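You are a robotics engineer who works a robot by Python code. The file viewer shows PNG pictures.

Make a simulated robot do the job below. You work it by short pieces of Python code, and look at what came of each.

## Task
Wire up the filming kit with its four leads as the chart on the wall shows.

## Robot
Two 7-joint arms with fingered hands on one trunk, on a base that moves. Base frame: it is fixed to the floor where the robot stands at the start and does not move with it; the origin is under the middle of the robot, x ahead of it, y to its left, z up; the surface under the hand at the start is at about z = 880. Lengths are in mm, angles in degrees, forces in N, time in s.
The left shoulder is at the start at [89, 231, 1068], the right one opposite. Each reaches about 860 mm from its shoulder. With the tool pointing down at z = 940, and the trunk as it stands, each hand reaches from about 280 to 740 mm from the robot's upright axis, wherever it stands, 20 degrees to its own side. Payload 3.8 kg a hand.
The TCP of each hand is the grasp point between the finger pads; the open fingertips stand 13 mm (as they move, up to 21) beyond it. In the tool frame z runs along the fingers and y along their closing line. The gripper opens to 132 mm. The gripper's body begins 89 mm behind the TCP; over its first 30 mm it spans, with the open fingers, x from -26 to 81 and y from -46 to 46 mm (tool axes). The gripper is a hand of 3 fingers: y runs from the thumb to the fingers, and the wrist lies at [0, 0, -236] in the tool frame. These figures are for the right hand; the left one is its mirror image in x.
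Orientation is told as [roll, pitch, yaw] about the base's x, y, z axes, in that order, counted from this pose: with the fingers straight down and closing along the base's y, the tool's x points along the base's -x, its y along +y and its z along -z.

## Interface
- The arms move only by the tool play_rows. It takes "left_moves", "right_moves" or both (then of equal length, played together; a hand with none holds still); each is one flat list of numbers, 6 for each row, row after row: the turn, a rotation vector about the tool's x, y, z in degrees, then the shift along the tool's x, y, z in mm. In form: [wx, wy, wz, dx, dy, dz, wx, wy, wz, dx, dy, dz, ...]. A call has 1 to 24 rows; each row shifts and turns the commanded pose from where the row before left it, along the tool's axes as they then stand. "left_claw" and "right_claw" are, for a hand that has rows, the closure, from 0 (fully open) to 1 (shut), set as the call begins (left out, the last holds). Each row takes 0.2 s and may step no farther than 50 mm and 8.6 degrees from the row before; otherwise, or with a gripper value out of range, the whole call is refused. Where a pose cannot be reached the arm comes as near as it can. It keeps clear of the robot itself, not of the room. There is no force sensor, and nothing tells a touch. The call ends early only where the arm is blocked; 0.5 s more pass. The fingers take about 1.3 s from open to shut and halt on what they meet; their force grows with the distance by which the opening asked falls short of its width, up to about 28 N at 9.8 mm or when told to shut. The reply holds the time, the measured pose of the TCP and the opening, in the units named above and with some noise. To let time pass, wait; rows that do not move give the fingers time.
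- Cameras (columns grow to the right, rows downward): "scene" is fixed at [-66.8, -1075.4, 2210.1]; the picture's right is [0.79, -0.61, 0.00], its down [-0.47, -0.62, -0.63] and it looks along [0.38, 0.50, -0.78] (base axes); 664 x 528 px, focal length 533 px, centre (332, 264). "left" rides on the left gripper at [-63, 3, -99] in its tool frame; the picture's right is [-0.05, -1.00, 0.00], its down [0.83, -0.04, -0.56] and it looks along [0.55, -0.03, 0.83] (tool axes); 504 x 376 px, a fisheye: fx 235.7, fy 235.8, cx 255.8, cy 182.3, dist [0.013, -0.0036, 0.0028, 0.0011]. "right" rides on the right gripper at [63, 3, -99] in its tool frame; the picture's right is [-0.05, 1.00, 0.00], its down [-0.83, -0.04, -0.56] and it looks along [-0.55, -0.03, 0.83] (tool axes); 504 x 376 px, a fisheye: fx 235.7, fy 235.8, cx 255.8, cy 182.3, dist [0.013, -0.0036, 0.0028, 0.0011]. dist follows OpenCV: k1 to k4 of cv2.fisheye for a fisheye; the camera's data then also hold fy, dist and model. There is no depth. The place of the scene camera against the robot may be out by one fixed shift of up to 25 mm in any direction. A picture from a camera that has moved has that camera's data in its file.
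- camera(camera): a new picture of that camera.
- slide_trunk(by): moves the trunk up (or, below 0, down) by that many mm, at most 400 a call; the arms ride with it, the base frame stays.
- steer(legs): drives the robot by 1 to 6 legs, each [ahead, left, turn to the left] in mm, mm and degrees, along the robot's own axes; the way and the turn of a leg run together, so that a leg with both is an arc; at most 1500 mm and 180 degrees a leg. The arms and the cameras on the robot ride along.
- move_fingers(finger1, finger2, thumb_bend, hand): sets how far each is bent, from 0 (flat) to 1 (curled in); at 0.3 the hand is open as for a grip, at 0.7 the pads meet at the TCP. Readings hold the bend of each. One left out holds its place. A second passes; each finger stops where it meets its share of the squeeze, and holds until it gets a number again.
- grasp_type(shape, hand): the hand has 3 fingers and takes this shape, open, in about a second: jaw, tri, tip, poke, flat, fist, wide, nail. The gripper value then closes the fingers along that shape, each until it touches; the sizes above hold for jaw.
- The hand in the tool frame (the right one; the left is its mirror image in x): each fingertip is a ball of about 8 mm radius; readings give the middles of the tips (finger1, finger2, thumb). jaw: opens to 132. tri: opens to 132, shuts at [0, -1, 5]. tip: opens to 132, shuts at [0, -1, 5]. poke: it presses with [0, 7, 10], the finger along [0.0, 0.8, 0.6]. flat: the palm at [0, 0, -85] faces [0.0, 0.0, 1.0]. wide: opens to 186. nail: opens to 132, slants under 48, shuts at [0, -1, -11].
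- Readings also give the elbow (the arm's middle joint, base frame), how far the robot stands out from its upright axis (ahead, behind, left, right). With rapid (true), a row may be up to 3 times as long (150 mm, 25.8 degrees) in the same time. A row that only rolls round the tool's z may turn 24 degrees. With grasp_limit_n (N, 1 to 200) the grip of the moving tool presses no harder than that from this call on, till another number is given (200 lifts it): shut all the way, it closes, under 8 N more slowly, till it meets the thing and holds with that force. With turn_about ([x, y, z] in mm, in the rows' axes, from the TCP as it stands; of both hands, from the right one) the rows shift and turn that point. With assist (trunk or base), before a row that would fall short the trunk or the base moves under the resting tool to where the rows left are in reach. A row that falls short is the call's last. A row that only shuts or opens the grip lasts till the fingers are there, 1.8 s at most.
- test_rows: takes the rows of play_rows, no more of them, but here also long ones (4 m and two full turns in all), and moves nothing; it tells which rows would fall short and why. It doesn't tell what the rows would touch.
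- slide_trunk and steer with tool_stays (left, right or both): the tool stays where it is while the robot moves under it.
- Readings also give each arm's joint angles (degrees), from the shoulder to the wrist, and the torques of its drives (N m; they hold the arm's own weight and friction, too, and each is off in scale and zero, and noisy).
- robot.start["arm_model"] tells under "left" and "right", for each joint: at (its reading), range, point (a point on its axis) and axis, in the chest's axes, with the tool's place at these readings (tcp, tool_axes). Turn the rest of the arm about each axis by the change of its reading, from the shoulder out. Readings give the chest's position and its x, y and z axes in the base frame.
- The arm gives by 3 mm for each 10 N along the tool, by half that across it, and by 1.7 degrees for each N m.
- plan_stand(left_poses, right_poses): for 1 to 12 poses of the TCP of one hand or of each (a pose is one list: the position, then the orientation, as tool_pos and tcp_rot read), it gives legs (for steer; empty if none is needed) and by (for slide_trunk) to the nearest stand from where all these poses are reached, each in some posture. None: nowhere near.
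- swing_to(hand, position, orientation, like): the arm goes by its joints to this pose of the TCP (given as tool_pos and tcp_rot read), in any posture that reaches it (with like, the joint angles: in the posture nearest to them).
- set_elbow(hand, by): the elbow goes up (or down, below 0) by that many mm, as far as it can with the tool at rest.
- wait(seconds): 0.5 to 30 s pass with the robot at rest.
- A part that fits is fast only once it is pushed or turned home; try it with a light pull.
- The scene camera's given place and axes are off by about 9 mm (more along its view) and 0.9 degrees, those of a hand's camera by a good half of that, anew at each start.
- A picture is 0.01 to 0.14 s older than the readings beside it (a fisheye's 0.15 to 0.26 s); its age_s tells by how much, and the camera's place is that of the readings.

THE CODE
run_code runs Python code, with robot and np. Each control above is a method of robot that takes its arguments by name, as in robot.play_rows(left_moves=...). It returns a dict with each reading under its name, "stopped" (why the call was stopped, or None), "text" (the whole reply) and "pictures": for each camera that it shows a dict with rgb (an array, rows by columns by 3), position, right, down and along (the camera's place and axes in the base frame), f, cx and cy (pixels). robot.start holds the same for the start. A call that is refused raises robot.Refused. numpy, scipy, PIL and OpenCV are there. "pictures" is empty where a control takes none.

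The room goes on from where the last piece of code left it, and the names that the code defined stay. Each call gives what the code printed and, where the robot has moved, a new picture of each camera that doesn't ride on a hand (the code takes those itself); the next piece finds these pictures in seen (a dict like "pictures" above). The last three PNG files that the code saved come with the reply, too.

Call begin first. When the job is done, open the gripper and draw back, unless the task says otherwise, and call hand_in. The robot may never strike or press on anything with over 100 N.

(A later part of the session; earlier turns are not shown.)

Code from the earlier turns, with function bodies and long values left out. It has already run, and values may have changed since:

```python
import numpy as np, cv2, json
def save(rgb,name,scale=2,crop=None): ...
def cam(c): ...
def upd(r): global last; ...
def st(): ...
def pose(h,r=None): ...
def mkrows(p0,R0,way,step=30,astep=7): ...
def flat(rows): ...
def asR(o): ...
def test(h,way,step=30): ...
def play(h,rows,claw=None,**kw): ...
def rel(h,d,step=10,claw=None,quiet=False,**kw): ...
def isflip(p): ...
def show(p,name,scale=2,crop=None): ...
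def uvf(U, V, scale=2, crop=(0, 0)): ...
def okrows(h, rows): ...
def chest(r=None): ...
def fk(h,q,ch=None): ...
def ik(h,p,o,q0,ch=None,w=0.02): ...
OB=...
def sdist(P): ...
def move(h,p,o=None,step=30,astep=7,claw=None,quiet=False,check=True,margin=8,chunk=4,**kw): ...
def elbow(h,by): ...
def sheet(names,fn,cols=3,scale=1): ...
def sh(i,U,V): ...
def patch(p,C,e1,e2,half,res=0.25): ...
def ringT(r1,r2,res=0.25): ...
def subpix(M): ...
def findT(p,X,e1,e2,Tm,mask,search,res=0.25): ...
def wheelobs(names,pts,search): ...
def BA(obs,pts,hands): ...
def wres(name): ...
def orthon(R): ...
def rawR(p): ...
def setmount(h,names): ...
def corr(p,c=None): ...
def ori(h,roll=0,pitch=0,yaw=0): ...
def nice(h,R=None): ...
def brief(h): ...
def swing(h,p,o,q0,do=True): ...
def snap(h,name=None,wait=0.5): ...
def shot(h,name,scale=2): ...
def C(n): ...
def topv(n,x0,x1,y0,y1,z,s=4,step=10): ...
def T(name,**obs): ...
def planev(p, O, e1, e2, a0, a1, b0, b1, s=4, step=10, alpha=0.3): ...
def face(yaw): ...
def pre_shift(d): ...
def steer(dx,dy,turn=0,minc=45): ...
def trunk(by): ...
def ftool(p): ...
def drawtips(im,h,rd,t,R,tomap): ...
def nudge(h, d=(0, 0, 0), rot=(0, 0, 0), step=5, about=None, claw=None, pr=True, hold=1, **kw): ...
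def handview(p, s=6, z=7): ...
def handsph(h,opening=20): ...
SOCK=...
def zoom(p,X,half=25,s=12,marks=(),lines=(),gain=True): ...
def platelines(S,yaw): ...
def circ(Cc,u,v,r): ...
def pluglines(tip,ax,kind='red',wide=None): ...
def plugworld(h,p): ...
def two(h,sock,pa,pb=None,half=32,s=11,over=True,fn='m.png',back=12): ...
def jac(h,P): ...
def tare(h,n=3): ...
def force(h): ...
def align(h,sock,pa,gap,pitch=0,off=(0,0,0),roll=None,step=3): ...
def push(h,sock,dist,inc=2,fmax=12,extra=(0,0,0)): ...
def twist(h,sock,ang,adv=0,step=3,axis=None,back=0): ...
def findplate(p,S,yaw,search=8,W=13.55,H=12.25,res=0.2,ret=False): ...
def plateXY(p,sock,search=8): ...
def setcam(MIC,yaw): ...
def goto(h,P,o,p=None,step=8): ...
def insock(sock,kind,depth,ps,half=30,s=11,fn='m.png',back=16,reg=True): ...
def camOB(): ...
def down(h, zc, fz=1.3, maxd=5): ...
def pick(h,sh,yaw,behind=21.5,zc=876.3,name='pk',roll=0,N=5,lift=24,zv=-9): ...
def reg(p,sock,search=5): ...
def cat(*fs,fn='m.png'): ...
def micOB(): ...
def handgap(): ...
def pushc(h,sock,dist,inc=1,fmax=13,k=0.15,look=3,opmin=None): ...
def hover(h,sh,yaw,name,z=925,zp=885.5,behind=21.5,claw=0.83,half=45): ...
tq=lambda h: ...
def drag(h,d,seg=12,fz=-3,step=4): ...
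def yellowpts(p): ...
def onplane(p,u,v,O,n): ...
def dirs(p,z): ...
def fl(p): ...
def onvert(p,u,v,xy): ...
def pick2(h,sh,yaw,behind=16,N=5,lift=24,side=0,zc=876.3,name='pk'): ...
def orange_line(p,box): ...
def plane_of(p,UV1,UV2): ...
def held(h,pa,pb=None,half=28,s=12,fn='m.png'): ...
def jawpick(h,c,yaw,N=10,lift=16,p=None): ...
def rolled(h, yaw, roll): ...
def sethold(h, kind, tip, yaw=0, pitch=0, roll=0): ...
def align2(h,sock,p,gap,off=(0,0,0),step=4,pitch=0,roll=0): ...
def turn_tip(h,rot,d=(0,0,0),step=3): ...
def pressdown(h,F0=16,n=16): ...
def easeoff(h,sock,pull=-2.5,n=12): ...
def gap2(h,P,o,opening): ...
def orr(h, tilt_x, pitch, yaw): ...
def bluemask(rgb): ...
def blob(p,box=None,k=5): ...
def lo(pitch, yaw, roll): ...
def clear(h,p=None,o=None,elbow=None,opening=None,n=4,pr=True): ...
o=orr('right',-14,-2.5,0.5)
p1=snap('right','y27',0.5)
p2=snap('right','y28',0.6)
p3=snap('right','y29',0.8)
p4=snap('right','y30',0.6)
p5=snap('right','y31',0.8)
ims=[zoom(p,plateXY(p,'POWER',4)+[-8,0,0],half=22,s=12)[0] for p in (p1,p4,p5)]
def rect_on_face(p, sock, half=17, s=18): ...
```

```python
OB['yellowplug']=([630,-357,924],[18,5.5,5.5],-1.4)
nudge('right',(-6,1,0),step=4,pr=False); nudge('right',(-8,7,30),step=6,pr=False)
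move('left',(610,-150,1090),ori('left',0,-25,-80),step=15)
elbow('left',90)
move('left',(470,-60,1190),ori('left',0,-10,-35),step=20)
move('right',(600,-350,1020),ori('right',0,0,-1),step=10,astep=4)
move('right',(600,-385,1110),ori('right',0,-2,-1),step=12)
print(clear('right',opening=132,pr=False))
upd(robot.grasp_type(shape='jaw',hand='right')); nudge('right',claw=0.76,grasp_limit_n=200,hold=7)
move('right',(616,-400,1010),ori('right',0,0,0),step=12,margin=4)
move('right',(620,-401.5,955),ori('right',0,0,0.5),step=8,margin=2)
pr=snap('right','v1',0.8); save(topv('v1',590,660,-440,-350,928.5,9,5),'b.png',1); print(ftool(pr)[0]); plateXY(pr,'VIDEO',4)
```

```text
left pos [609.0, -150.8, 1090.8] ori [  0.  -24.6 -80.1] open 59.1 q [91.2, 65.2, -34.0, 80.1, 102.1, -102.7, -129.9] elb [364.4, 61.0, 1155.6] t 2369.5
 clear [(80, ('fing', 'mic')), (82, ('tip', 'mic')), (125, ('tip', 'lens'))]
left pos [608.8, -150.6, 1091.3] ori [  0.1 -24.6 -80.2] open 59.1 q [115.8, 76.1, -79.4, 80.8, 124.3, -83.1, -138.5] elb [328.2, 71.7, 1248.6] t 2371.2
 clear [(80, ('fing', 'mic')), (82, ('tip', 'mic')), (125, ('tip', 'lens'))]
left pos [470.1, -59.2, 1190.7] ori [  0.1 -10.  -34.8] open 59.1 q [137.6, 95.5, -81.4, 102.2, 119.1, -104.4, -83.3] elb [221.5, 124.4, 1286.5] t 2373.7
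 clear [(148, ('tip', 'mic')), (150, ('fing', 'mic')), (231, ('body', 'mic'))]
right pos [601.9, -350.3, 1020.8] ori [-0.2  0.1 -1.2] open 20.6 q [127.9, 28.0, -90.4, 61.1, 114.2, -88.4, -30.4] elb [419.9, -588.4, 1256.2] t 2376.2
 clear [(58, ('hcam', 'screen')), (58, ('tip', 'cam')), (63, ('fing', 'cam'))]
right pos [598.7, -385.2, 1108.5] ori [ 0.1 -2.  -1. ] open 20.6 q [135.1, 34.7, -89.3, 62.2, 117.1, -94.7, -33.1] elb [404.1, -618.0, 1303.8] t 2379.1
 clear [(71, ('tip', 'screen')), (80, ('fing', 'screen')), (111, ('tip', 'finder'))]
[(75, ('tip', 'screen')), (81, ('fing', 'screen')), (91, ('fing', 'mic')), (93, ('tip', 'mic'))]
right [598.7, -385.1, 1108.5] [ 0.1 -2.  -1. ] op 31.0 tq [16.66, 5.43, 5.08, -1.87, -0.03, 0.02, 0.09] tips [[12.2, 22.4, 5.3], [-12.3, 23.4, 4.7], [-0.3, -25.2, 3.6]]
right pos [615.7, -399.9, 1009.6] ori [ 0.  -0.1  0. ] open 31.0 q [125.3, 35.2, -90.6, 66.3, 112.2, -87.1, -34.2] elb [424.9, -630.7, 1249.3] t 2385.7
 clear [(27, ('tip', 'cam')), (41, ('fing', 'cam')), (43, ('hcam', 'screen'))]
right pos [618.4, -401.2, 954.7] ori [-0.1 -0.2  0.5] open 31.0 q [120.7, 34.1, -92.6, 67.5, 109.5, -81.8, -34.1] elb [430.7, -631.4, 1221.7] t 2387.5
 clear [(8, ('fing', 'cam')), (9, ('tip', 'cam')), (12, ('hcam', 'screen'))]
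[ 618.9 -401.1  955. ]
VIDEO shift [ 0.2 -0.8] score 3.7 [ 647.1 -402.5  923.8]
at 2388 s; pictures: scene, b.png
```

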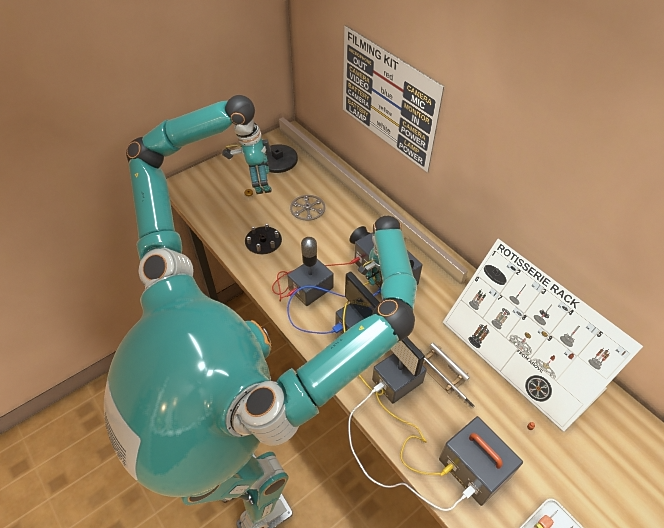

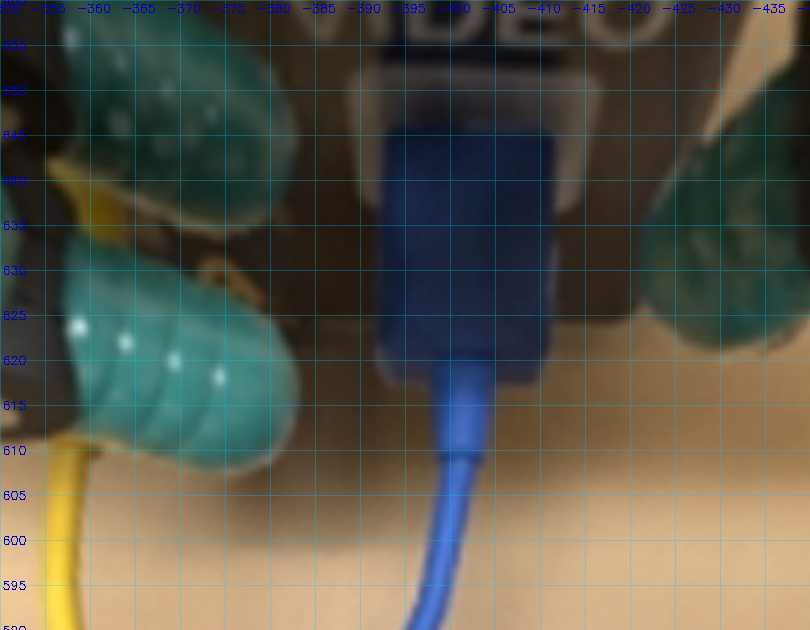

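```python
tare('right',2)
goto('right',(623.6,-401.2,930),ori('right',0,0,-0.5),p=pr,step=5); print(force('right'))
tare('right')
p1=snap('right','v2')
nudge('right',claw=1.0,grasp_limit_n=5,hold=6); print(force('right'))
nudge('right',claw=1.0,grasp_limit_n=14,hold=3); print(force('right'))
p2=snap('right','v3',0.6)
pushc('right','VIDEO',8,inc=1.1,fmax=8.3,look=100)
p3=snap('right','v4',0.8)
save(np.vstack([np.hstack([rect_on_face(p,'VIDEO',s=12) for p in (p1,p2,p3)]),np.hstack([cv2.resize(handview(p,6,2),(408,525)) for p in (p1,p2,p3)])]),'m.png',1)
```

```text
[-0.  -0.1  1.1]
right [624.8, -401.3, 929.7] [ 0.4  0.3 -0.4] op 13.1 tq [18.11, 5.83, 5.78, -1.48, 0.0, -0.01, 0.09] tips [[12.5, 8.1, 4.7], [-11.7, 15.5, 5.2], [-0.3, -17.6, 3.9]]
[0.  0.1 1.5]
right [624.8, -401.5, 929.8] [ 0.4  0.3 -0.4] op 11.5 tq [18.16, 5.57, 5.56, -1.37, 0.0, 0.12, 0.07] tips [[11.8, 8.9, 5.4], [-11.7, 15.5, 5.2], [-0.2, -17.1, 3.5]]
[0.3 0.5 0.8]
s 1.1 moved 0.2 F [3.  0.9 0.4] op 11.5
s 2.2 moved 0.4 F [4.7 0.6 0. ] op 11.5
s 3.3 moved 0.7 F [ 7.7  1.2 -0.1] op 11.4
s 4.4 moved 0.7 F [ 7.8  1.2 -0.2] op 11.4
s 5.5 moved 1.4 F [10.2  2.4 -0.6] op 11.4
VIDEO shift [ 0.6 -1.7] score 3.6 [ 647.8 -402.9  923.8]
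VIDEO tan elev 1.31
VIDEO shift [ 0.5 -1.8] score 3.3 [ 647.9 -402.9  923.8]
VIDEO tan elev 1.31
VIDEO shift [ 0.4 -1.8] score 3.0 [ 647.8 -402.8  923.8]
VIDEO tan elev 1.33
at 2400 s; pictures: scene, m.png
```

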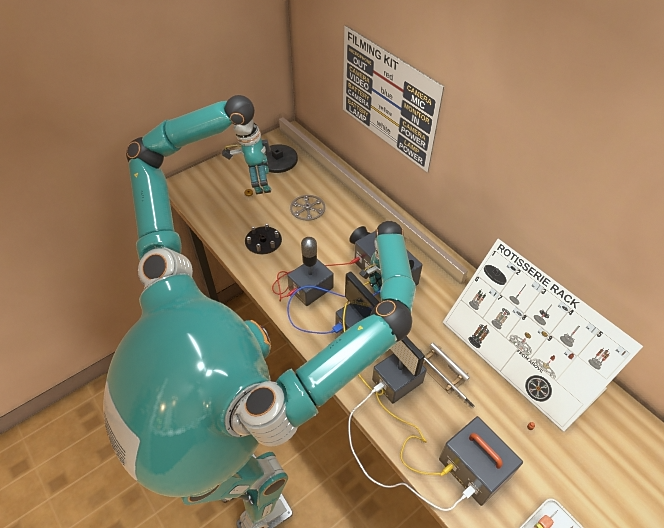

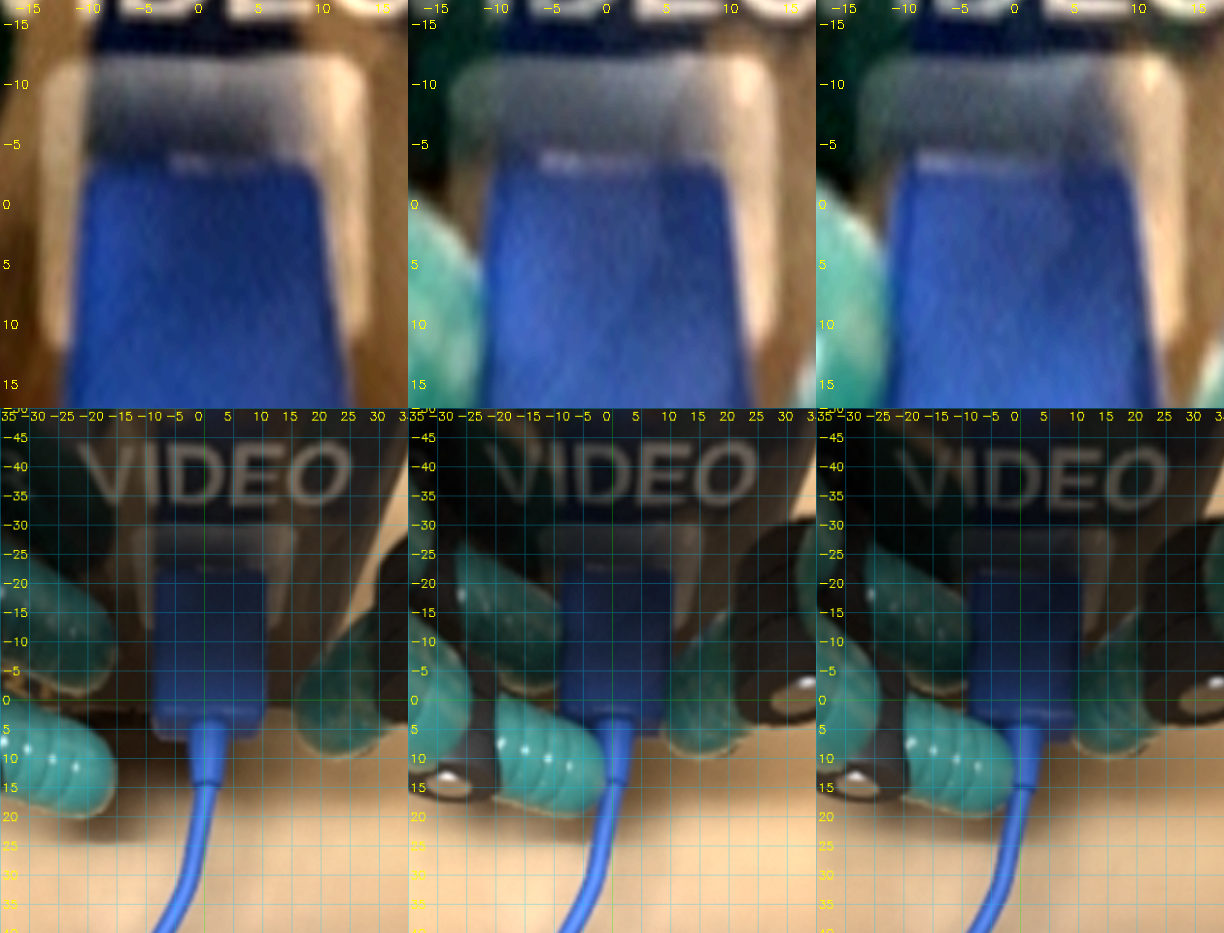

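```python
for i in range(6):
    nudge('right',(-1.1,0,0),pr=False); F=force('right'); print(F.round(1))
    if F[0]<2: break
nudge('right',claw=0.77,grasp_limit_n=200,hold=6)
p4=snap('right','v5',0.6)
nudge('right',(-3,0,10),step=4,pr=False); nudge('right',(-3,0,25),step=6,pr=False)
p5=snap('right','v6',0.6)
move('right',(614,-392,1020),ori('right',0,0,0),step=10,margin=2)
move('right',(598,-385,1120),ori('right',0,-2,-1),step=12)
move('right',(430,-430,1150),ori('right',0,-2,-1),step=18)
move('left',(400,-40,1200),ori('left',0,-8,-15),step=20)
steer(-70,0)
move('right',(420,-430,1020),ori('right',0,0,-1),step=12)
move('right',(428,-430,965),ori('right',0,0,-1),step=8,margin=3)
pr=snap('right','v7',0.8); print(ftool(pr)[0])
save(np.hstack([rect_on_face(p4,'VIDEO',s=12),rect_on_face(pr,'IN',s=12)]),'m.png',1)
save(fl(pr).copy(),'a.png',2); save(topv('v7',400,470,-470,-390,928.5,9,5),'b.png',1)
```

```text
[ 8.6  2.  -0.8]
[ 7.1  2.3 -0.2]
[ 5.5  1.2 -0.2]
[ 2.6 -0.1  0.2]
[ 0.7 -0.1  0.6]
right [625.0, -400.7, 930.0] [ 0.4  0.4 -0.5] op 30.7 tq [17.97, 5.41, 5.11, -1.14, 0.04, -0.07, 0.07] tips [[11.3, 23.5, 5.3], [-12.3, 22.6, 4.9], [-0.1, -23.4, 4.7]]
right pos [614.0, -391.4, 1019.3] ori [ 0.1 -0.1  0. ] open 30.7 q [125.4, 33.5, -90.1, 64.2, 112.6, -88.0, -34.3] elb [421.5, -624.3, 1255.3] t 2410.3
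 clear [(36, ('tip', 'cam')), (50, ('fing', 'cam')), (51, ('hcam', 'screen'))]
right pos [597.8, -385.1, 1121.7] ori [-0.3 -1.6 -1. ] open 30.7 q [134.6, 33.4, -87.0, 59.5, 115.9, -97.5, -33.7] elb [402.6, -612.0, 1300.3] t 2412.9
 clear [(70, ('tip', 'screen')), (83, ('fing', 'screen')), (110, ('tip', 'finder'))]
right pos [429.6, -430.8, 1149.0] ori [-0.3 -2.5 -1.1] open 30.7 q [142.1, 54.9, -82.4, 105.0, 125.5, -92.5, -7.9] elb [352.3, -717.3, 1354.8] t 2415.7
 clear [(86, ('tip', 'screen')), (98, ('fing', 'screen')), (127, ('fing', 'lamppanel'))]
left pos [398.8, -41.7, 1199.5] ori [  0.   -7.9 -14.8] open 59.1 q [140.6, 103.4, -78.2, 112.3, 122.3, -111.3, -59.1] elb [178.9, 140.0, 1278.3] t 2417.0
 clear [(180, ('tip', 'mic')), (181, ('fing', 'mic')), (258, ('body', 'mic'))]
shift clearance [(180, ('tip', 'mic')), (84, ('tip', 'screen'))]
base [-16.7, -388.2, -0.0]
left pos [331.0, -40.4, 1199.0] ori [  0.2  -8.  -14.8] open 59.1 q [140.6, 103.5, -78.1, 112.4, 122.2, -111.2, -59.1] elb [107.3, 138.7, 1280.7] t 2418.6
right pos [361.9, -430.7, 1148.4] ori [ 0.1 -2.5 -1. ] open 30.7 q [142.0, 55.2, -82.3, 105.3, 125.3, -92.2, -7.8] elb [282.2, -720.3, 1351.0] t 2418.6
right pos [418.6, -429.2, 1018.8] ori [ 0.2 -0.1 -0.9] open 30.7 q [128.3, 51.2, -88.9, 103.9, 113.1, -81.7, -11.9] elb [326.8, -713.8, 1284.9] t 2421.4
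 clear [(61, ('tip', 'monbase')), (64, ('fing', 'screen')), (64, ('tip', 'screen'))]
right pos [427.4, -432.0, 964.9] ori [-0.1  0.2 -1. ] open 30.7 q [123.9, 48.8, -93.2, 103.8, 108.5, -76.2, -11.9] elb [336.1, -708.4, 1264.3] t 2423.2
 clear [(14, ('tip', 'monbase')), (23, ('fing', 'monbase')), (25, ('hbox', 'screen'))]
[ 427.3 -431.7  965. ]
VIDEO shift [-0.1 -1.8] score 3.4 [ 647.9 -402.2  923.8]
VIDEO tan elev 1.31
IN shift [-0.1 -1.2] score 3.9 [ 456.8 -430.   923.8]
IN tan elev 1.62
at 2424 s; pictures: scene, m.png, a.png, b.png
```

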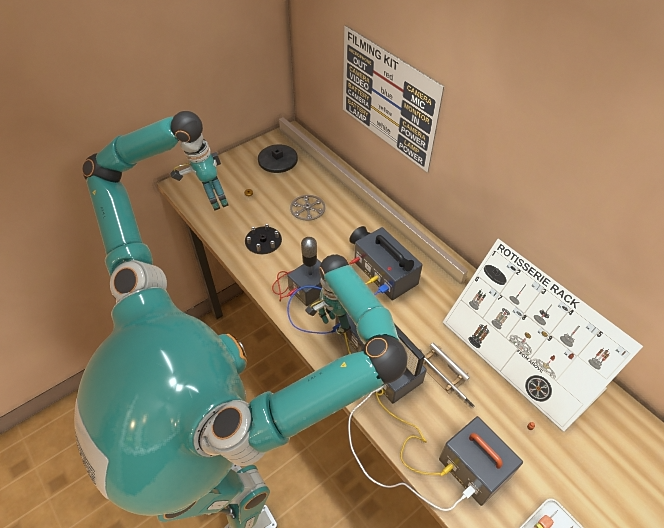

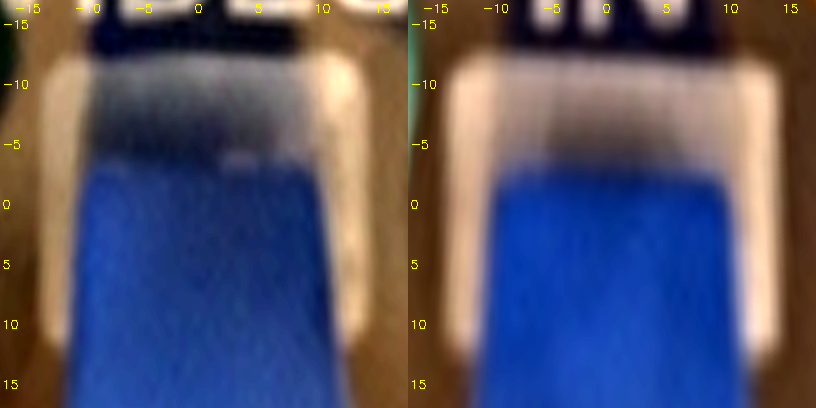

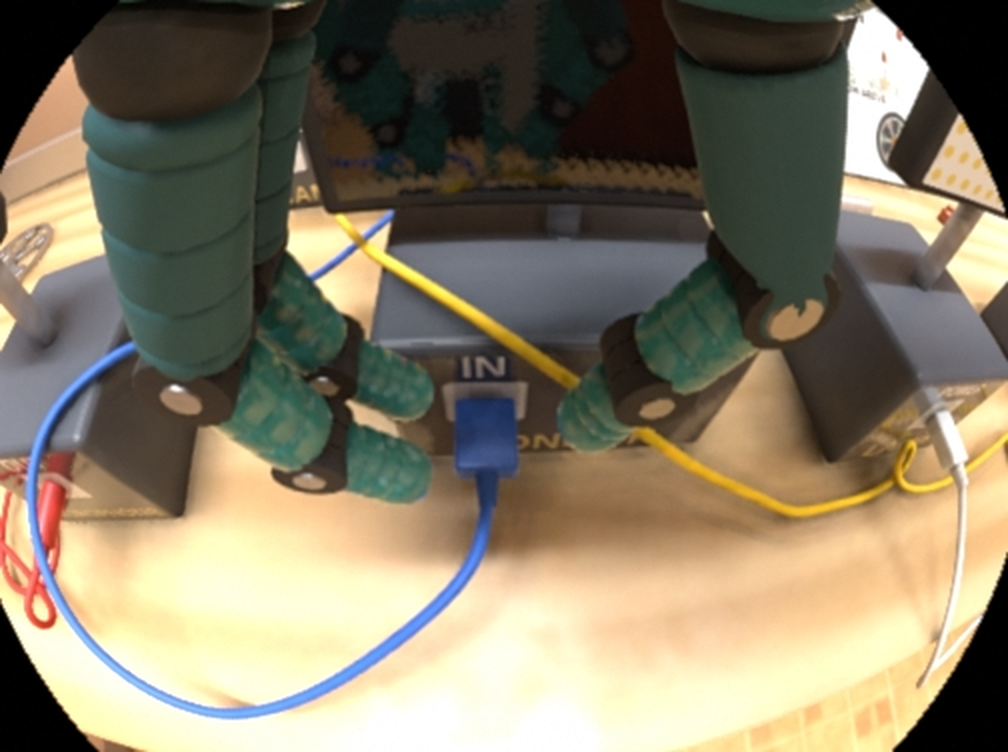

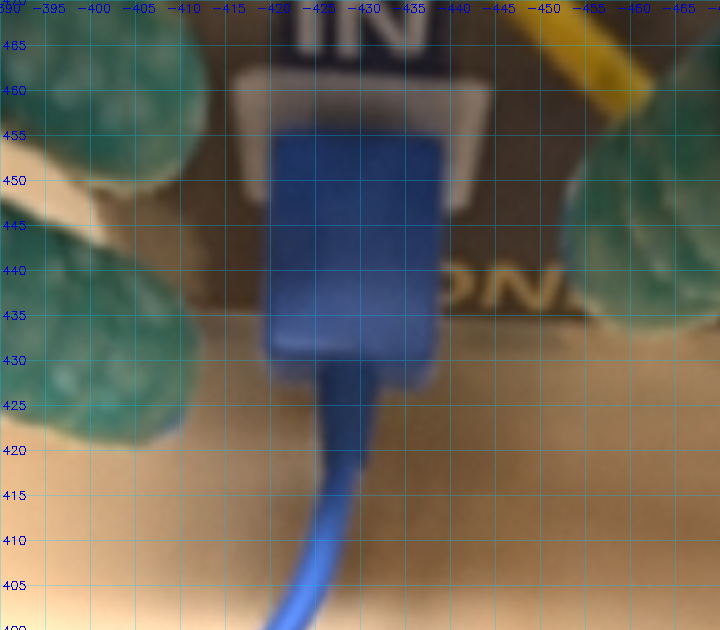

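```python
nudge('right',claw=0.8,hold=4,pr=False)
goto('right',(432.4,-428.3,930.5),ori('right',0,0,-1.5),step=5); 
tare('right')
p1=snap('right','v8')
nudge('right',claw=1.0,grasp_limit_n=5,hold=6); print(force('right'))
nudge('right',claw=1.0,grasp_limit_n=14,hold=3); print(force('right'))
p2=snap('right','v9',0.6)
pushc('right','IN',8,inc=1.1,fmax=7.8,look=100)
p3=snap('right','v10',0.8)
for i in range(6):
    nudge('right',(-1.1,0,0),pr=False); F=force('right'); print(F.round(1))
    if F[0]<2: break
nudge('right',claw=0.79,grasp_limit_n=200,hold=6)
p4=snap('right','v11',0.6)
save(np.vstack([np.hstack([rect_on_face(p,'IN',s=12) for p in (p1,p3,p4)]),np.hstack([cv2.resize(handview(p,6,2),(408,525)) for p in (p1,p3,p4)])]),'m.png',1)
```

```text
right [431.4, -429.6, 931.1] [-0.1  0.2 -1.4] op 11.0 tq [15.21, 4.46, 5.91, -1.17, 0.06, -0.07, 0.07] tips [[11.9, 9.7, 4.8], [-12.1, 16.2, 5.3], [0.0, -16.6, 5.3]]
[-0.2 -0.2 -0.3]
right [431.4, -429.6, 931.0] [-0.1  0.2 -1.4] op 11.1 tq [14.98, 4.39, 6.2, -0.91, 0.04, 0.0, 0.01] tips [[11.9, 9.7, 4.8], [-11.8, 15.7, 5.0], [0.1, -16.4, 3.5]]
[-0.2  0.2 -0.2]
s 1.1 moved 0.1 F [ 2.5  0.3 -1.6] op 11.1
s 2.2 moved 0.3 F [ 4.1 -0.1 -0.2] op 11.1
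s 3.3 moved 0.4 F [ 5.6  0.7 -1.2] op 11.1
s 4.4 moved 0.6 F [6.7 0.2 0.7] op 11.1
s 5.5 moved 2.9 F [ 8.1 -0.1 -0.3] op 11.1
[ 6.9 -0.   0.2]
[ 4.7 -0.4 -0.1]
[ 3.1 -0.1  1.3]
[1.1 0.1 0.2]
right [434.2, -427.8, 930.8] [-0.2  0.2 -1.3] op 28.5 tq [15.28, 4.32, 5.89, -0.85, 0.02, -0.02, 0.08] tips [[11.6, 21.5, 5.6], [-12.9, 22.1, 5.4], [-0.1, -23.1, 4.1]]
IN shift [ 0.7 -0.5] score 4.0 [ 456.4 -430.7  923.8]
IN tan elev 1.28
IN shift [-1.  -1.9] score 3.6 [ 457.5 -429.1  923.8]
IN tan elev 1.31
IN shift [-1.  -2.7] score 4.1 [ 458.1 -429.2  923.8]
IN tan elev 1.30
at 2441 s; pictures: scene, m.png
```

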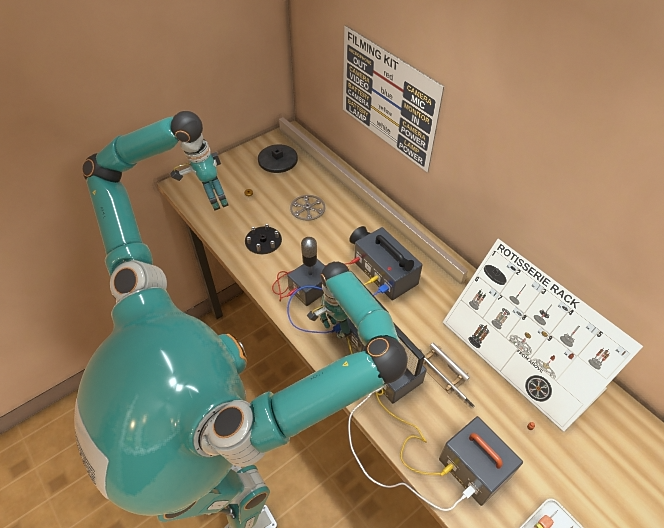

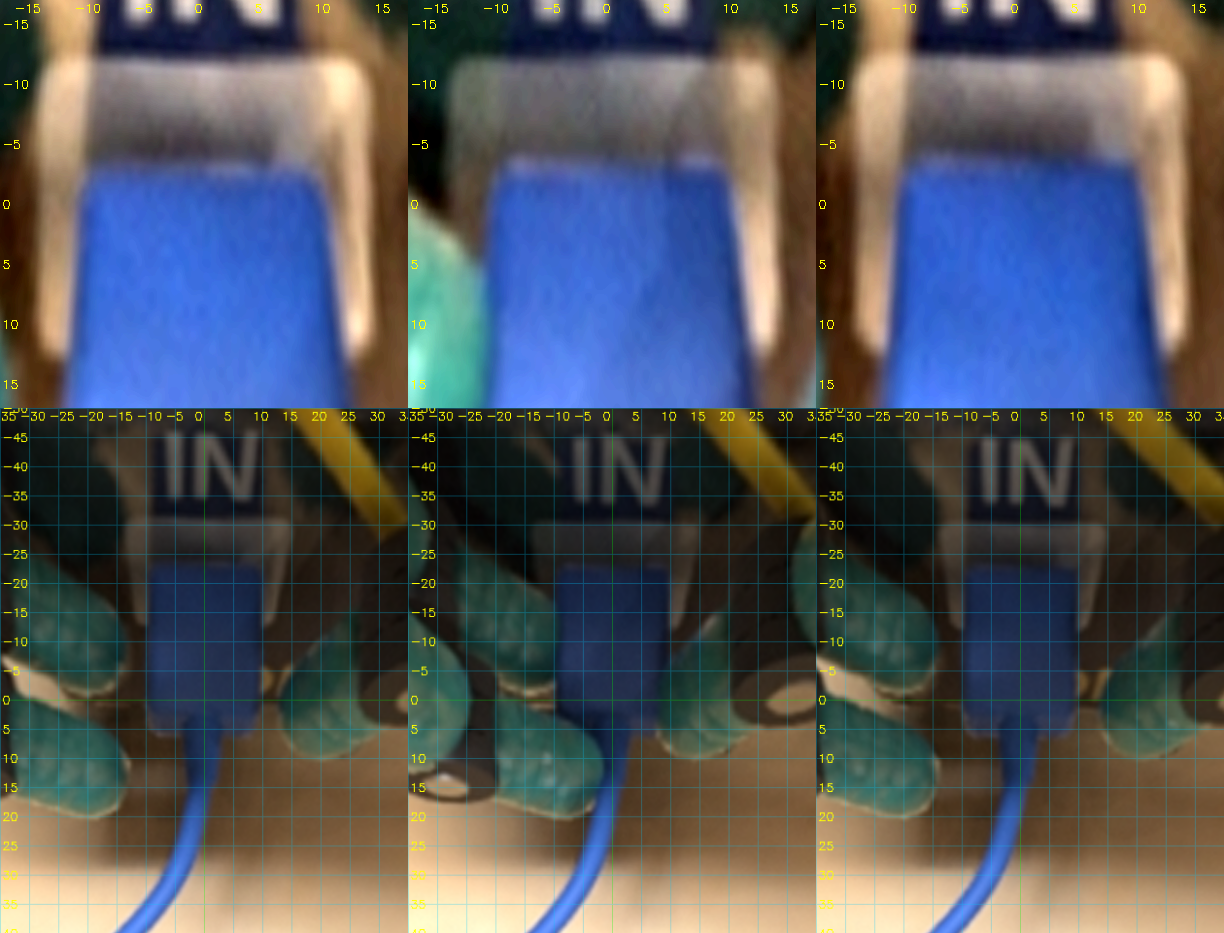

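```python
nudge('right',(-4,0,12),step=4,pr=False); nudge('right',(-8,0,45),step=8,pr=False)
nudge('right',claw=0.55,hold=4,pr=False)
move('right',(400,-400,1040),ori('right',0,-10,0),step=12)
move('right',(395,-252,1010),ori('right',0,-20,4),step=12); handgap()
move('right',(405,-250,992),ori('right',0,-24,4),step=8)
po=snap('right','w1',0.8)
save(fl(po).copy(),'a.png',2)
move('right',(380,-300,1080),ori('right',0,-10,0),step=12)
move('right',(430,-350,1160),ori('right',0,-5,0),step=15)
steer(45,60)
move('right',(585,-300,1140),ori('right',0,-4,0),step=15); handgap()
move('right',(610,-272,1040),ori('right',0,-4,-1),step=10)
move('right',(612,-270,985),ori('right',0,-4,-1),step=8)
pm=snap('right','w2',0.8)
save(fl(pm).copy(),'b.png',2)
save(np.hstack([rect_on_face(po,'OUT'),rect_on_face(pm,'MIC')]),'m.png',1)
```

```text
right pos [400.6, -400.9, 1039.4] ori [-0.1 -9.8  0.2] open 59.4 q [134.1, 48.6, -88.4, 111.1, 107.3, -79.2, -1.4] elb [316.6, -691.0, 1315.3] t 2447.5
 clear [(85, ('tip', 'screen')), (90, ('fing', 'screen')), (91, ('fing', 'mic'))]
right pos [394.3, -250.6, 1010.6] ori [ -0.1 -20.1   3.8] open 59.4 q [137.8, 22.2, -90.4, 96.4, 97.4, -74.9, 8.9] elb [321.5, -544.7, 1305.2] t 2451.2
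 clear [(51, ('tip', 'mic')), (53, ('tip', 'micbase')), (62, ('fing', 'mic'))]
hand gap 102
right pos [404.3, -249.5, 992.1] ori [  0.2 -24.1   3.9] open 59.4 q [137.1, 21.3, -93.0, 98.4, 91.4, -72.5, 12.8] elb [324.4, -541.6, 1300.2] t 2452.2
 clear [(33, ('tip', 'micbase')), (42, ('tip', 'mic')), (49, ('fing', 'micbase'))]
right pos [380.6, -301.0, 1080.8] ori [  0.2 -10.2  -0.2] open 59.4 q [139.3, 32.6, -82.9, 95.9, 111.4, -84.7, 2.3] elb [319.9, -600.2, 1325.3] t 2455.5
 clear [(58, ('fing', 'mic')), (58, ('tip', 'mic')), (113, ('body', 'mic'))]
right pos [430.8, -349.7, 1159.0] ori [-0.1 -4.8 -0.1] open 59.4 q [139.9, 37.5, -80.0, 80.3, 117.8, -97.1, -14.9] elb [316.5, -626.0, 1337.6] t 2457.6
 clear [(72, ('tip', 'mic')), (75, ('fing', 'mic')), (101, ('tip', 'screen'))]
shift clearance [(215, ('tip', 'mic')), (37, ('tip', 'mic'))]
Traceback (most recent call last):
  File "code326", line 10, in <module>
    steer(45,60)
    ~~~~~^^^^^^^
  File "code38", line 9, in steer
    if pre_shift([dx,dy,0])<minc: raise RuntimeError('steer unsafe')
                                  ^^^^^^^^^^^^^^^^^^^^^^^^^^^^^^^^^^
RuntimeError: steer unsafe
at 2458 s; pictures: scene, a.png
```

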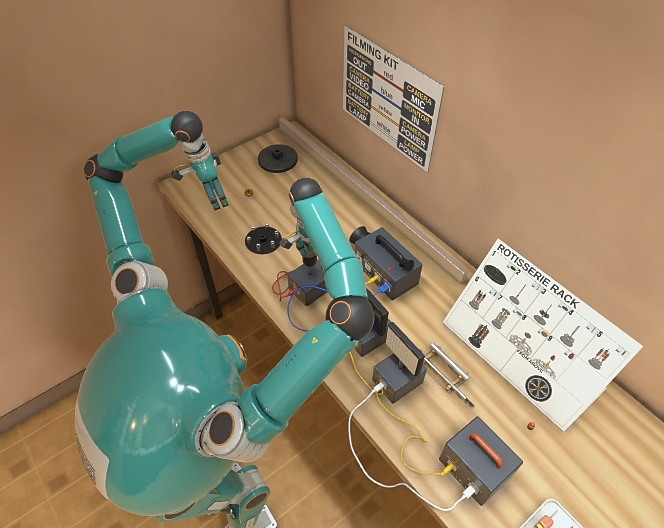

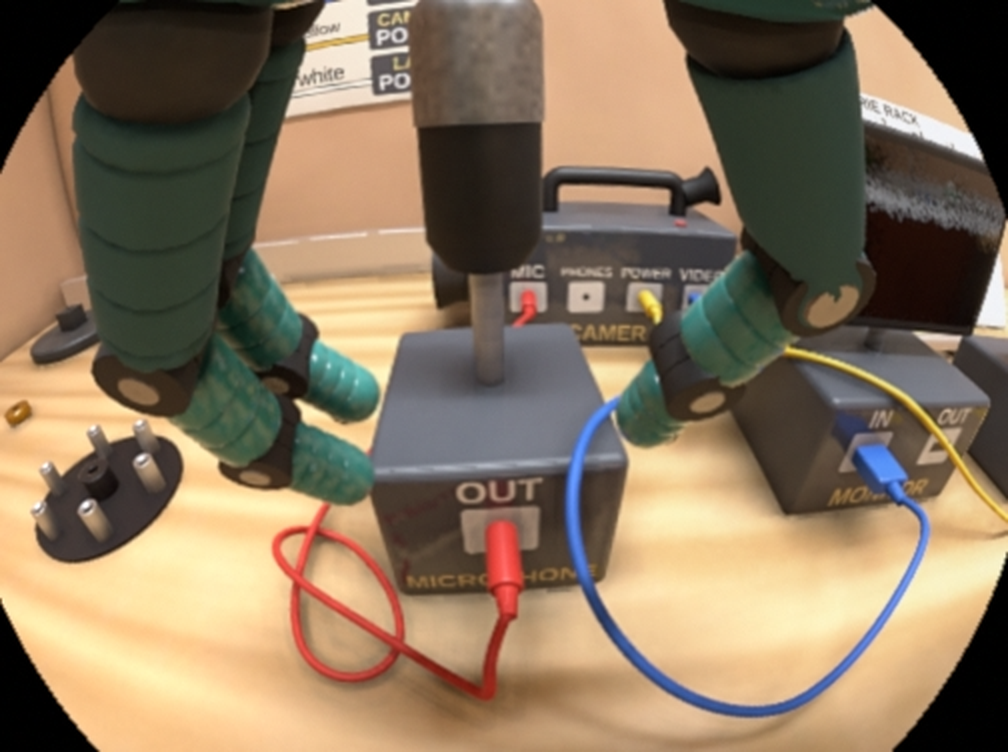

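```python
import inspect
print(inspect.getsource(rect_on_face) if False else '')
try:
    r=rect_on_face(po,'OUT')
    print(type(r))
except Exception as e:
    print('err',e)
print(brief() if callable(brief) else '')
```

```text
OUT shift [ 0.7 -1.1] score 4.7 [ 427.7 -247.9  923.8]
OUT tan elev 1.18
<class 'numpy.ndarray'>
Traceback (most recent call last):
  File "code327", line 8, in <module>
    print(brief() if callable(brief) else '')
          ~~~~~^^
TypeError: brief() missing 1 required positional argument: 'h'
at 2458 s; pictures: none, as the robot has not moved
```

```python
print(r.shape)
save(r,'out_rect.png',1)
save(po['rgb'],'out_raw.png',2)
print(brief('right'),brief('left'))
```

```text
(612, 612, 3)
right pos [430.8, -349.7, 1159.0] ori [-0.1 -4.8 -0.1] open 59.4 q [139.9, 37.5, -80.0, 80.3, 117.8, -97.1, -14.9] elb [316.5, -626.0, 1337.6] t 2457.6
left pos [328.8, -41.2, 1200.1] ori [  0.2  -8.  -14.8] open 59.1 q [138.0, 103.3, -74.4, 112.2, 122.4, -112.0, -58.8] elb [109.7, 140.2, 1273.5] t 2457.6
None None
at 2458 s; pictures: out_rect.png, out_raw.png
```

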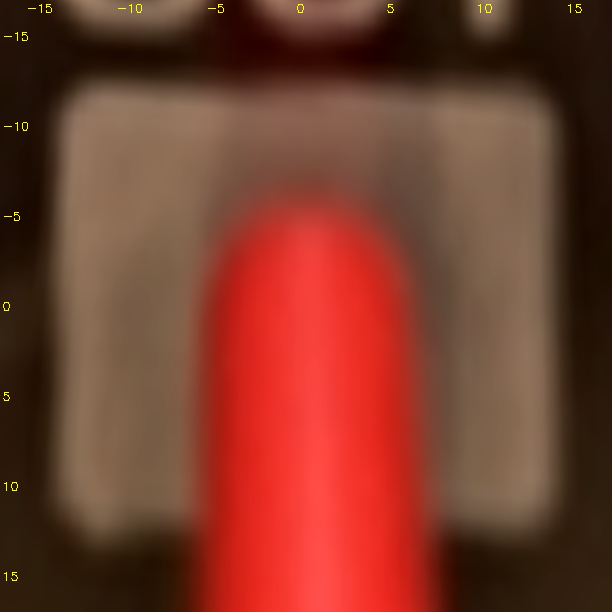

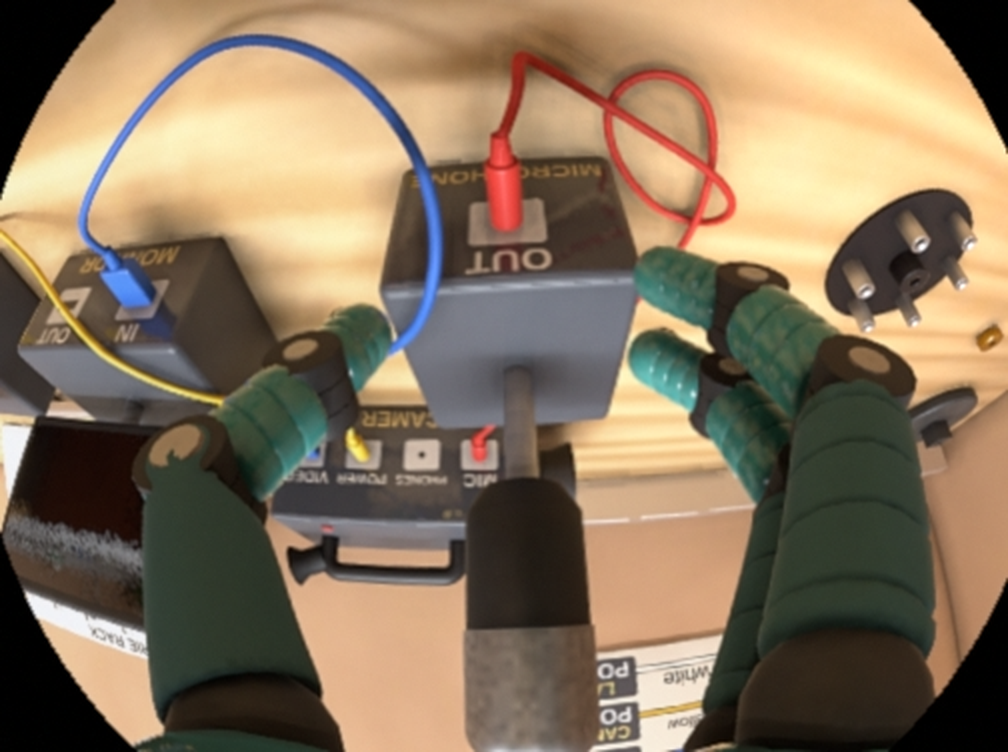

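```python
print(SOCK)
s=cam('scene')
save(s['rgb'],'scene.png',2)
print(po['position'],po['along'])
```

```text
{'MIC': (array([ 649.8, -265.8,  923.8]), -1.4), 'POWER': (array([ 647.8, -357.6,  923.8]), -1.4), 'VIDEO': (array([ 646.5, -402.3,  923.8]), -1.4), 'OUT': (array([ 426.7, -247.2,  923.8]), 4.3), 'IN': (array([ 456. , -430. ,  923.8]), -2.0), 'LAMP': (array([ 431., -636.,  924.]), -1.0), 'PHONES': (array([ 648.6, -311.3,  923.8]), -1.4), 'BCAM': (array([ 425. , -890.4,  924.4]), 0.5), 'BLAMP': (array([ 425.6, -956.4,  924.6]), 0.5)}
[ 315.7 -252.2 1056.4] [ 0.8  0.  -0.5]
at 2458 s; pictures: scene.png
```

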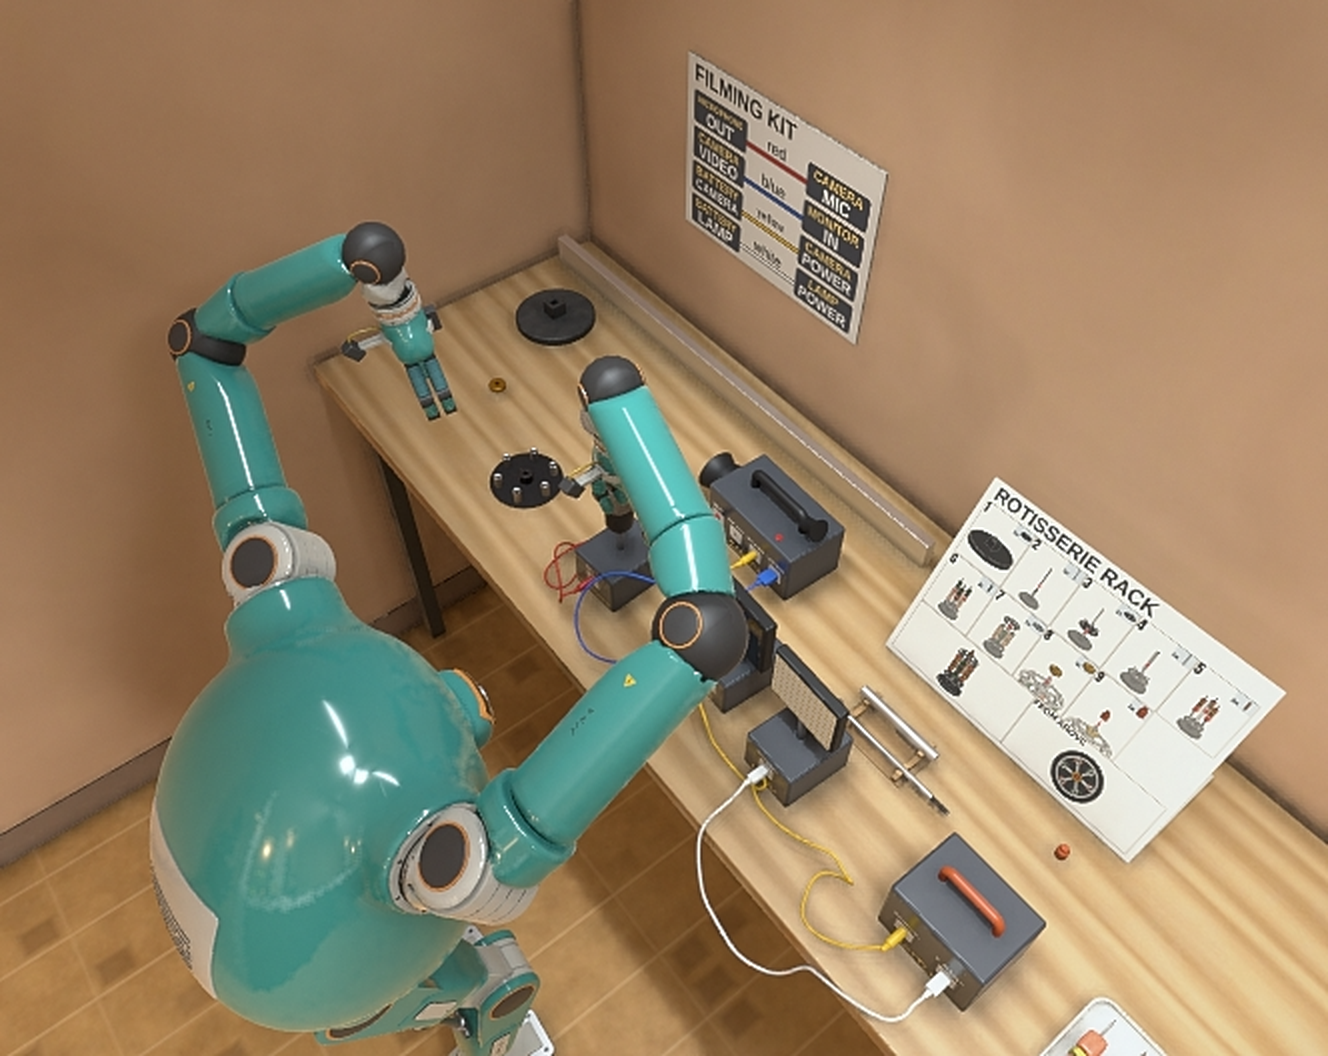

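```python
move('right',[440,-360,1195],ori('right',0,-5,0))
steer(45,60)
brief('right');brief('left')
for P in ([600,-285,1190],[610,-275,1060],[615,-270,1000]):
    print(P); clear('right',np.array(P,float),ori('right',0,-5,0))
```

```text
right pos [440.2, -360.5, 1194.3] ori [-0.1 -4.8 -0.2] open 59.4 q [141.7, 37.3, -78.6, 73.8, 118.2, -102.0, -19.1] elb [308.7, -621.8, 1345.1] t 2458.4
 clear [(101, ('tip', 'mic')), (107, ('fing', 'mic')), (124, ('tip', 'screen'))]
shift clearance [(215, ('tip', 'mic')), (72, ('tip', 'mic'))]
base [27.9, -329.6, 0.5]
left pos [373.9, 19.7, 1200.6] ori [  0.2  -8.  -14.8] open 59.1 q [138.0, 103.3, -74.4, 112.2, 122.4, -112.0, -58.8] elb [156.8, 200.2, 1276.0] t 2460.2
right pos [484.8, -300.4, 1193.8] ori [-0.2 -4.8 -0.1] open 59.4 q [141.8, 37.3, -78.6, 73.8, 118.2, -102.1, -19.1] elb [349.8, -564.0, 1344.8] t 2460.2
right pos [484.8, -300.4, 1193.8] ori [-0.2 -4.8 -0.1] open 59.4 q [141.8, 37.3, -78.6, 73.8, 118.2, -102.1, -19.1] elb [349.8, -564.0, 1344.8] t 2460.2
left pos [373.9, 19.7, 1200.6] ori [  0.2  -8.  -14.8] open 59.1 q [138.0, 103.3, -74.4, 112.2, 122.4, -112.0, -58.8] elb [156.8, 200.2, 1276.0] t 2460.2
[600, -285, 1190]
 clear [(113, ('tip', 'mic')), (123, ('fing', 'mic')), (139, ('tip', 'screen')), (146, ('fing', 'screen'))]
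[610, -275, 1060]
 clear [(63, ('hcam', 'mic')), (77, ('tip', 'cam')), (84, ('fing', 'mic')), (85, ('tip', 'mic'))]
[615, -270, 1000]
 clear [(24, ('tip', 'cam')), (26, ('hcam', 'mic')), (41, ('fing', 'cam')), (45, ('tip', 'lens'))]
at 2460 s; pictures: scene
```

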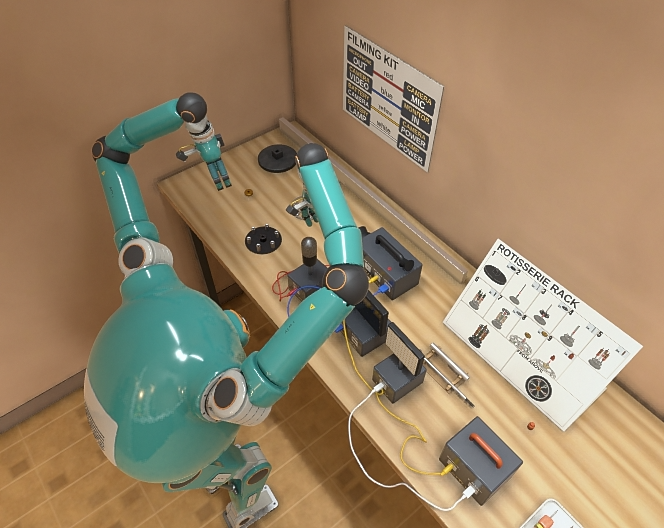

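```python
o=ori('right',0,-5,0)
move('right',[605,-295,1170],o)
move('right',[618,-290,1060],o,step=20)
move('right',[618,-290,1010],o,step=12)
pm=snap('right','m1',0.6)
save(pm['rgb'],'m1.png',2)
r=rect_on_face(pm,'MIC'); save(r,'mic_rect.png',1)
```

```text
right pos [604.9, -293.5, 1171.5] ori [ 0.  -5.1  0.1] open 59.4 q [137.4, 19.1, -81.2, 30.2, 107.6, -105.4, -47.1] elb [367.2, -469.0, 1302.1] t 2461.6
 clear [(106, ('tip', 'mic')), (113, ('fing', 'mic')), (125, ('tip', 'screen'))]
right pos [617.9, -290.9, 1059.1] ori [ 0.  -5.2  0. ] open 59.0 q [127.1, 23.8, -84.6, 48.3, 106.3, -92.3, -38.2] elb [392.4, -507.3, 1255.8] t 2463.6
 clear [(72, ('hcam', 'mic')), (74, ('tip', 'cam')), (76, ('tip', 'camhandle'))]
right pos [616.8, -290.8, 1011.9] ori [-0.2 -4.9 -0.1] open 59.0 q [122.7, 24.1, -85.0, 52.7, 103.8, -88.4, -35.6] elb [401.0, -515.1, 1236.7] t 2465.2
 clear [(30, ('tip', 'cam')), (42, ('hcam', 'mic')), (45, ('fing', 'cam'))]
MIC shift [1.7 0.1] score 2.7 [ 649.7 -267.5  923.8]
MIC tan elev 1.87
at 2466 s; pictures: scene, m1.png, mic_rect.png
```

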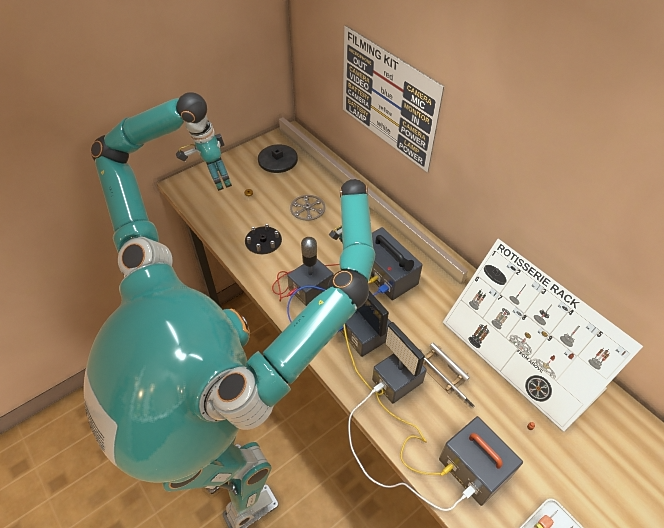

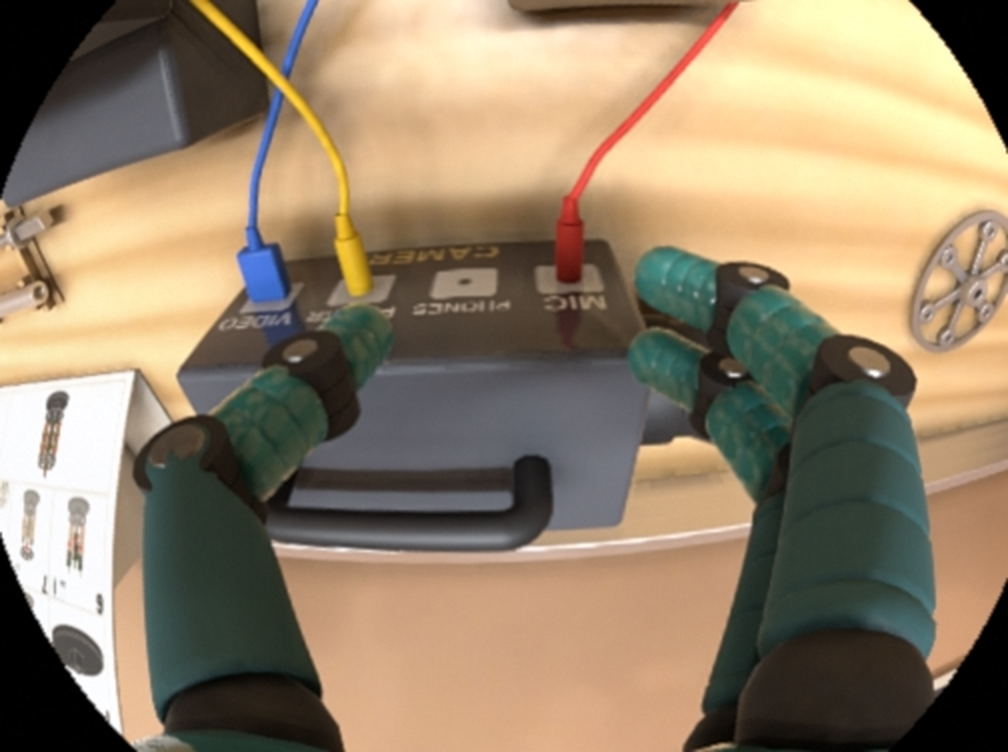

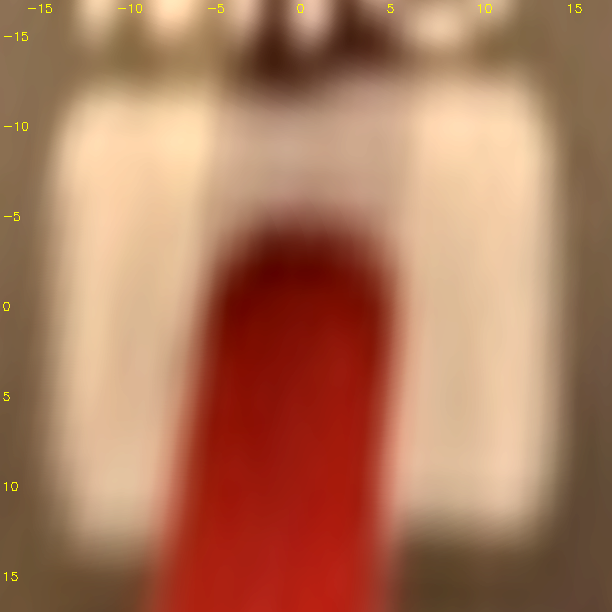

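```python
o=ori('right',0,-5,0)
for P in ([618,-285,985],[620,-282,975]):
    print(P); clear('right',np.array(P,float),o)
def prof(r,s=18,half=17,x0=-1.5,x1=1.5):
    c=r[:,int((x0+half)*s):int((x1+half)*s)].astype(float).mean(1)
    for v in np.arange(-15,1,0.5):
        print(v,np.round(c[int((v+half)*s)]).astype(int),end='; ')
    print()
prof(r)
```

```text
[618, -285, 985]
 clear [(13, ('tip', 'cam')), (23, ('fing', 'cam')), (32, ('hcam', 'mic')), (34, ('tip', 'lens'))]
[620, -282, 975]
 clear [(10, ('tip', 'cam')), (17, ('fing', 'cam')), (29, ('tip', 'lens')), (31, ('hcam', 'mic'))]
-15.0 [133  95  76]; -14.5 [111  73  55]; -14.0 [94 57 40]; -13.5 [88 51 34]; -13.0 [92 55 37]; -12.5 [105  68  50]; -12.0 [122  86  67]; -11.5 [142 106  86]; -11.0 [163 127 105]; -10.5 [181 145 122]; -10.0 [191 155 131]; -9.5 [197 161 136]; -9.0 [201 165 139]; -8.5 [201 165 139]; -8.0 [197 161 135]; -7.5 [191 154 129]; -7.0 [188 148 124]; -6.5 [185 143 121]; -6.0 [176 131 111]; -5.5 [162 111  93]; -5.0 [147  93  75]; -4.5 [133  73  57]; -4.0 [117  51  36]; -3.5 [106  33  19]; -3.0 [100  22  10]; -2.5 [98 14  2]; -2.0 [98  6  0]; -1.5 [103   6   0]; -1.0 [109   9   0]; -0.5 [116  12   1]; 0.0 [121  13   1]; 0.5 [124  14   2];
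at 2466 s; pictures: none, as the robot has not moved
```

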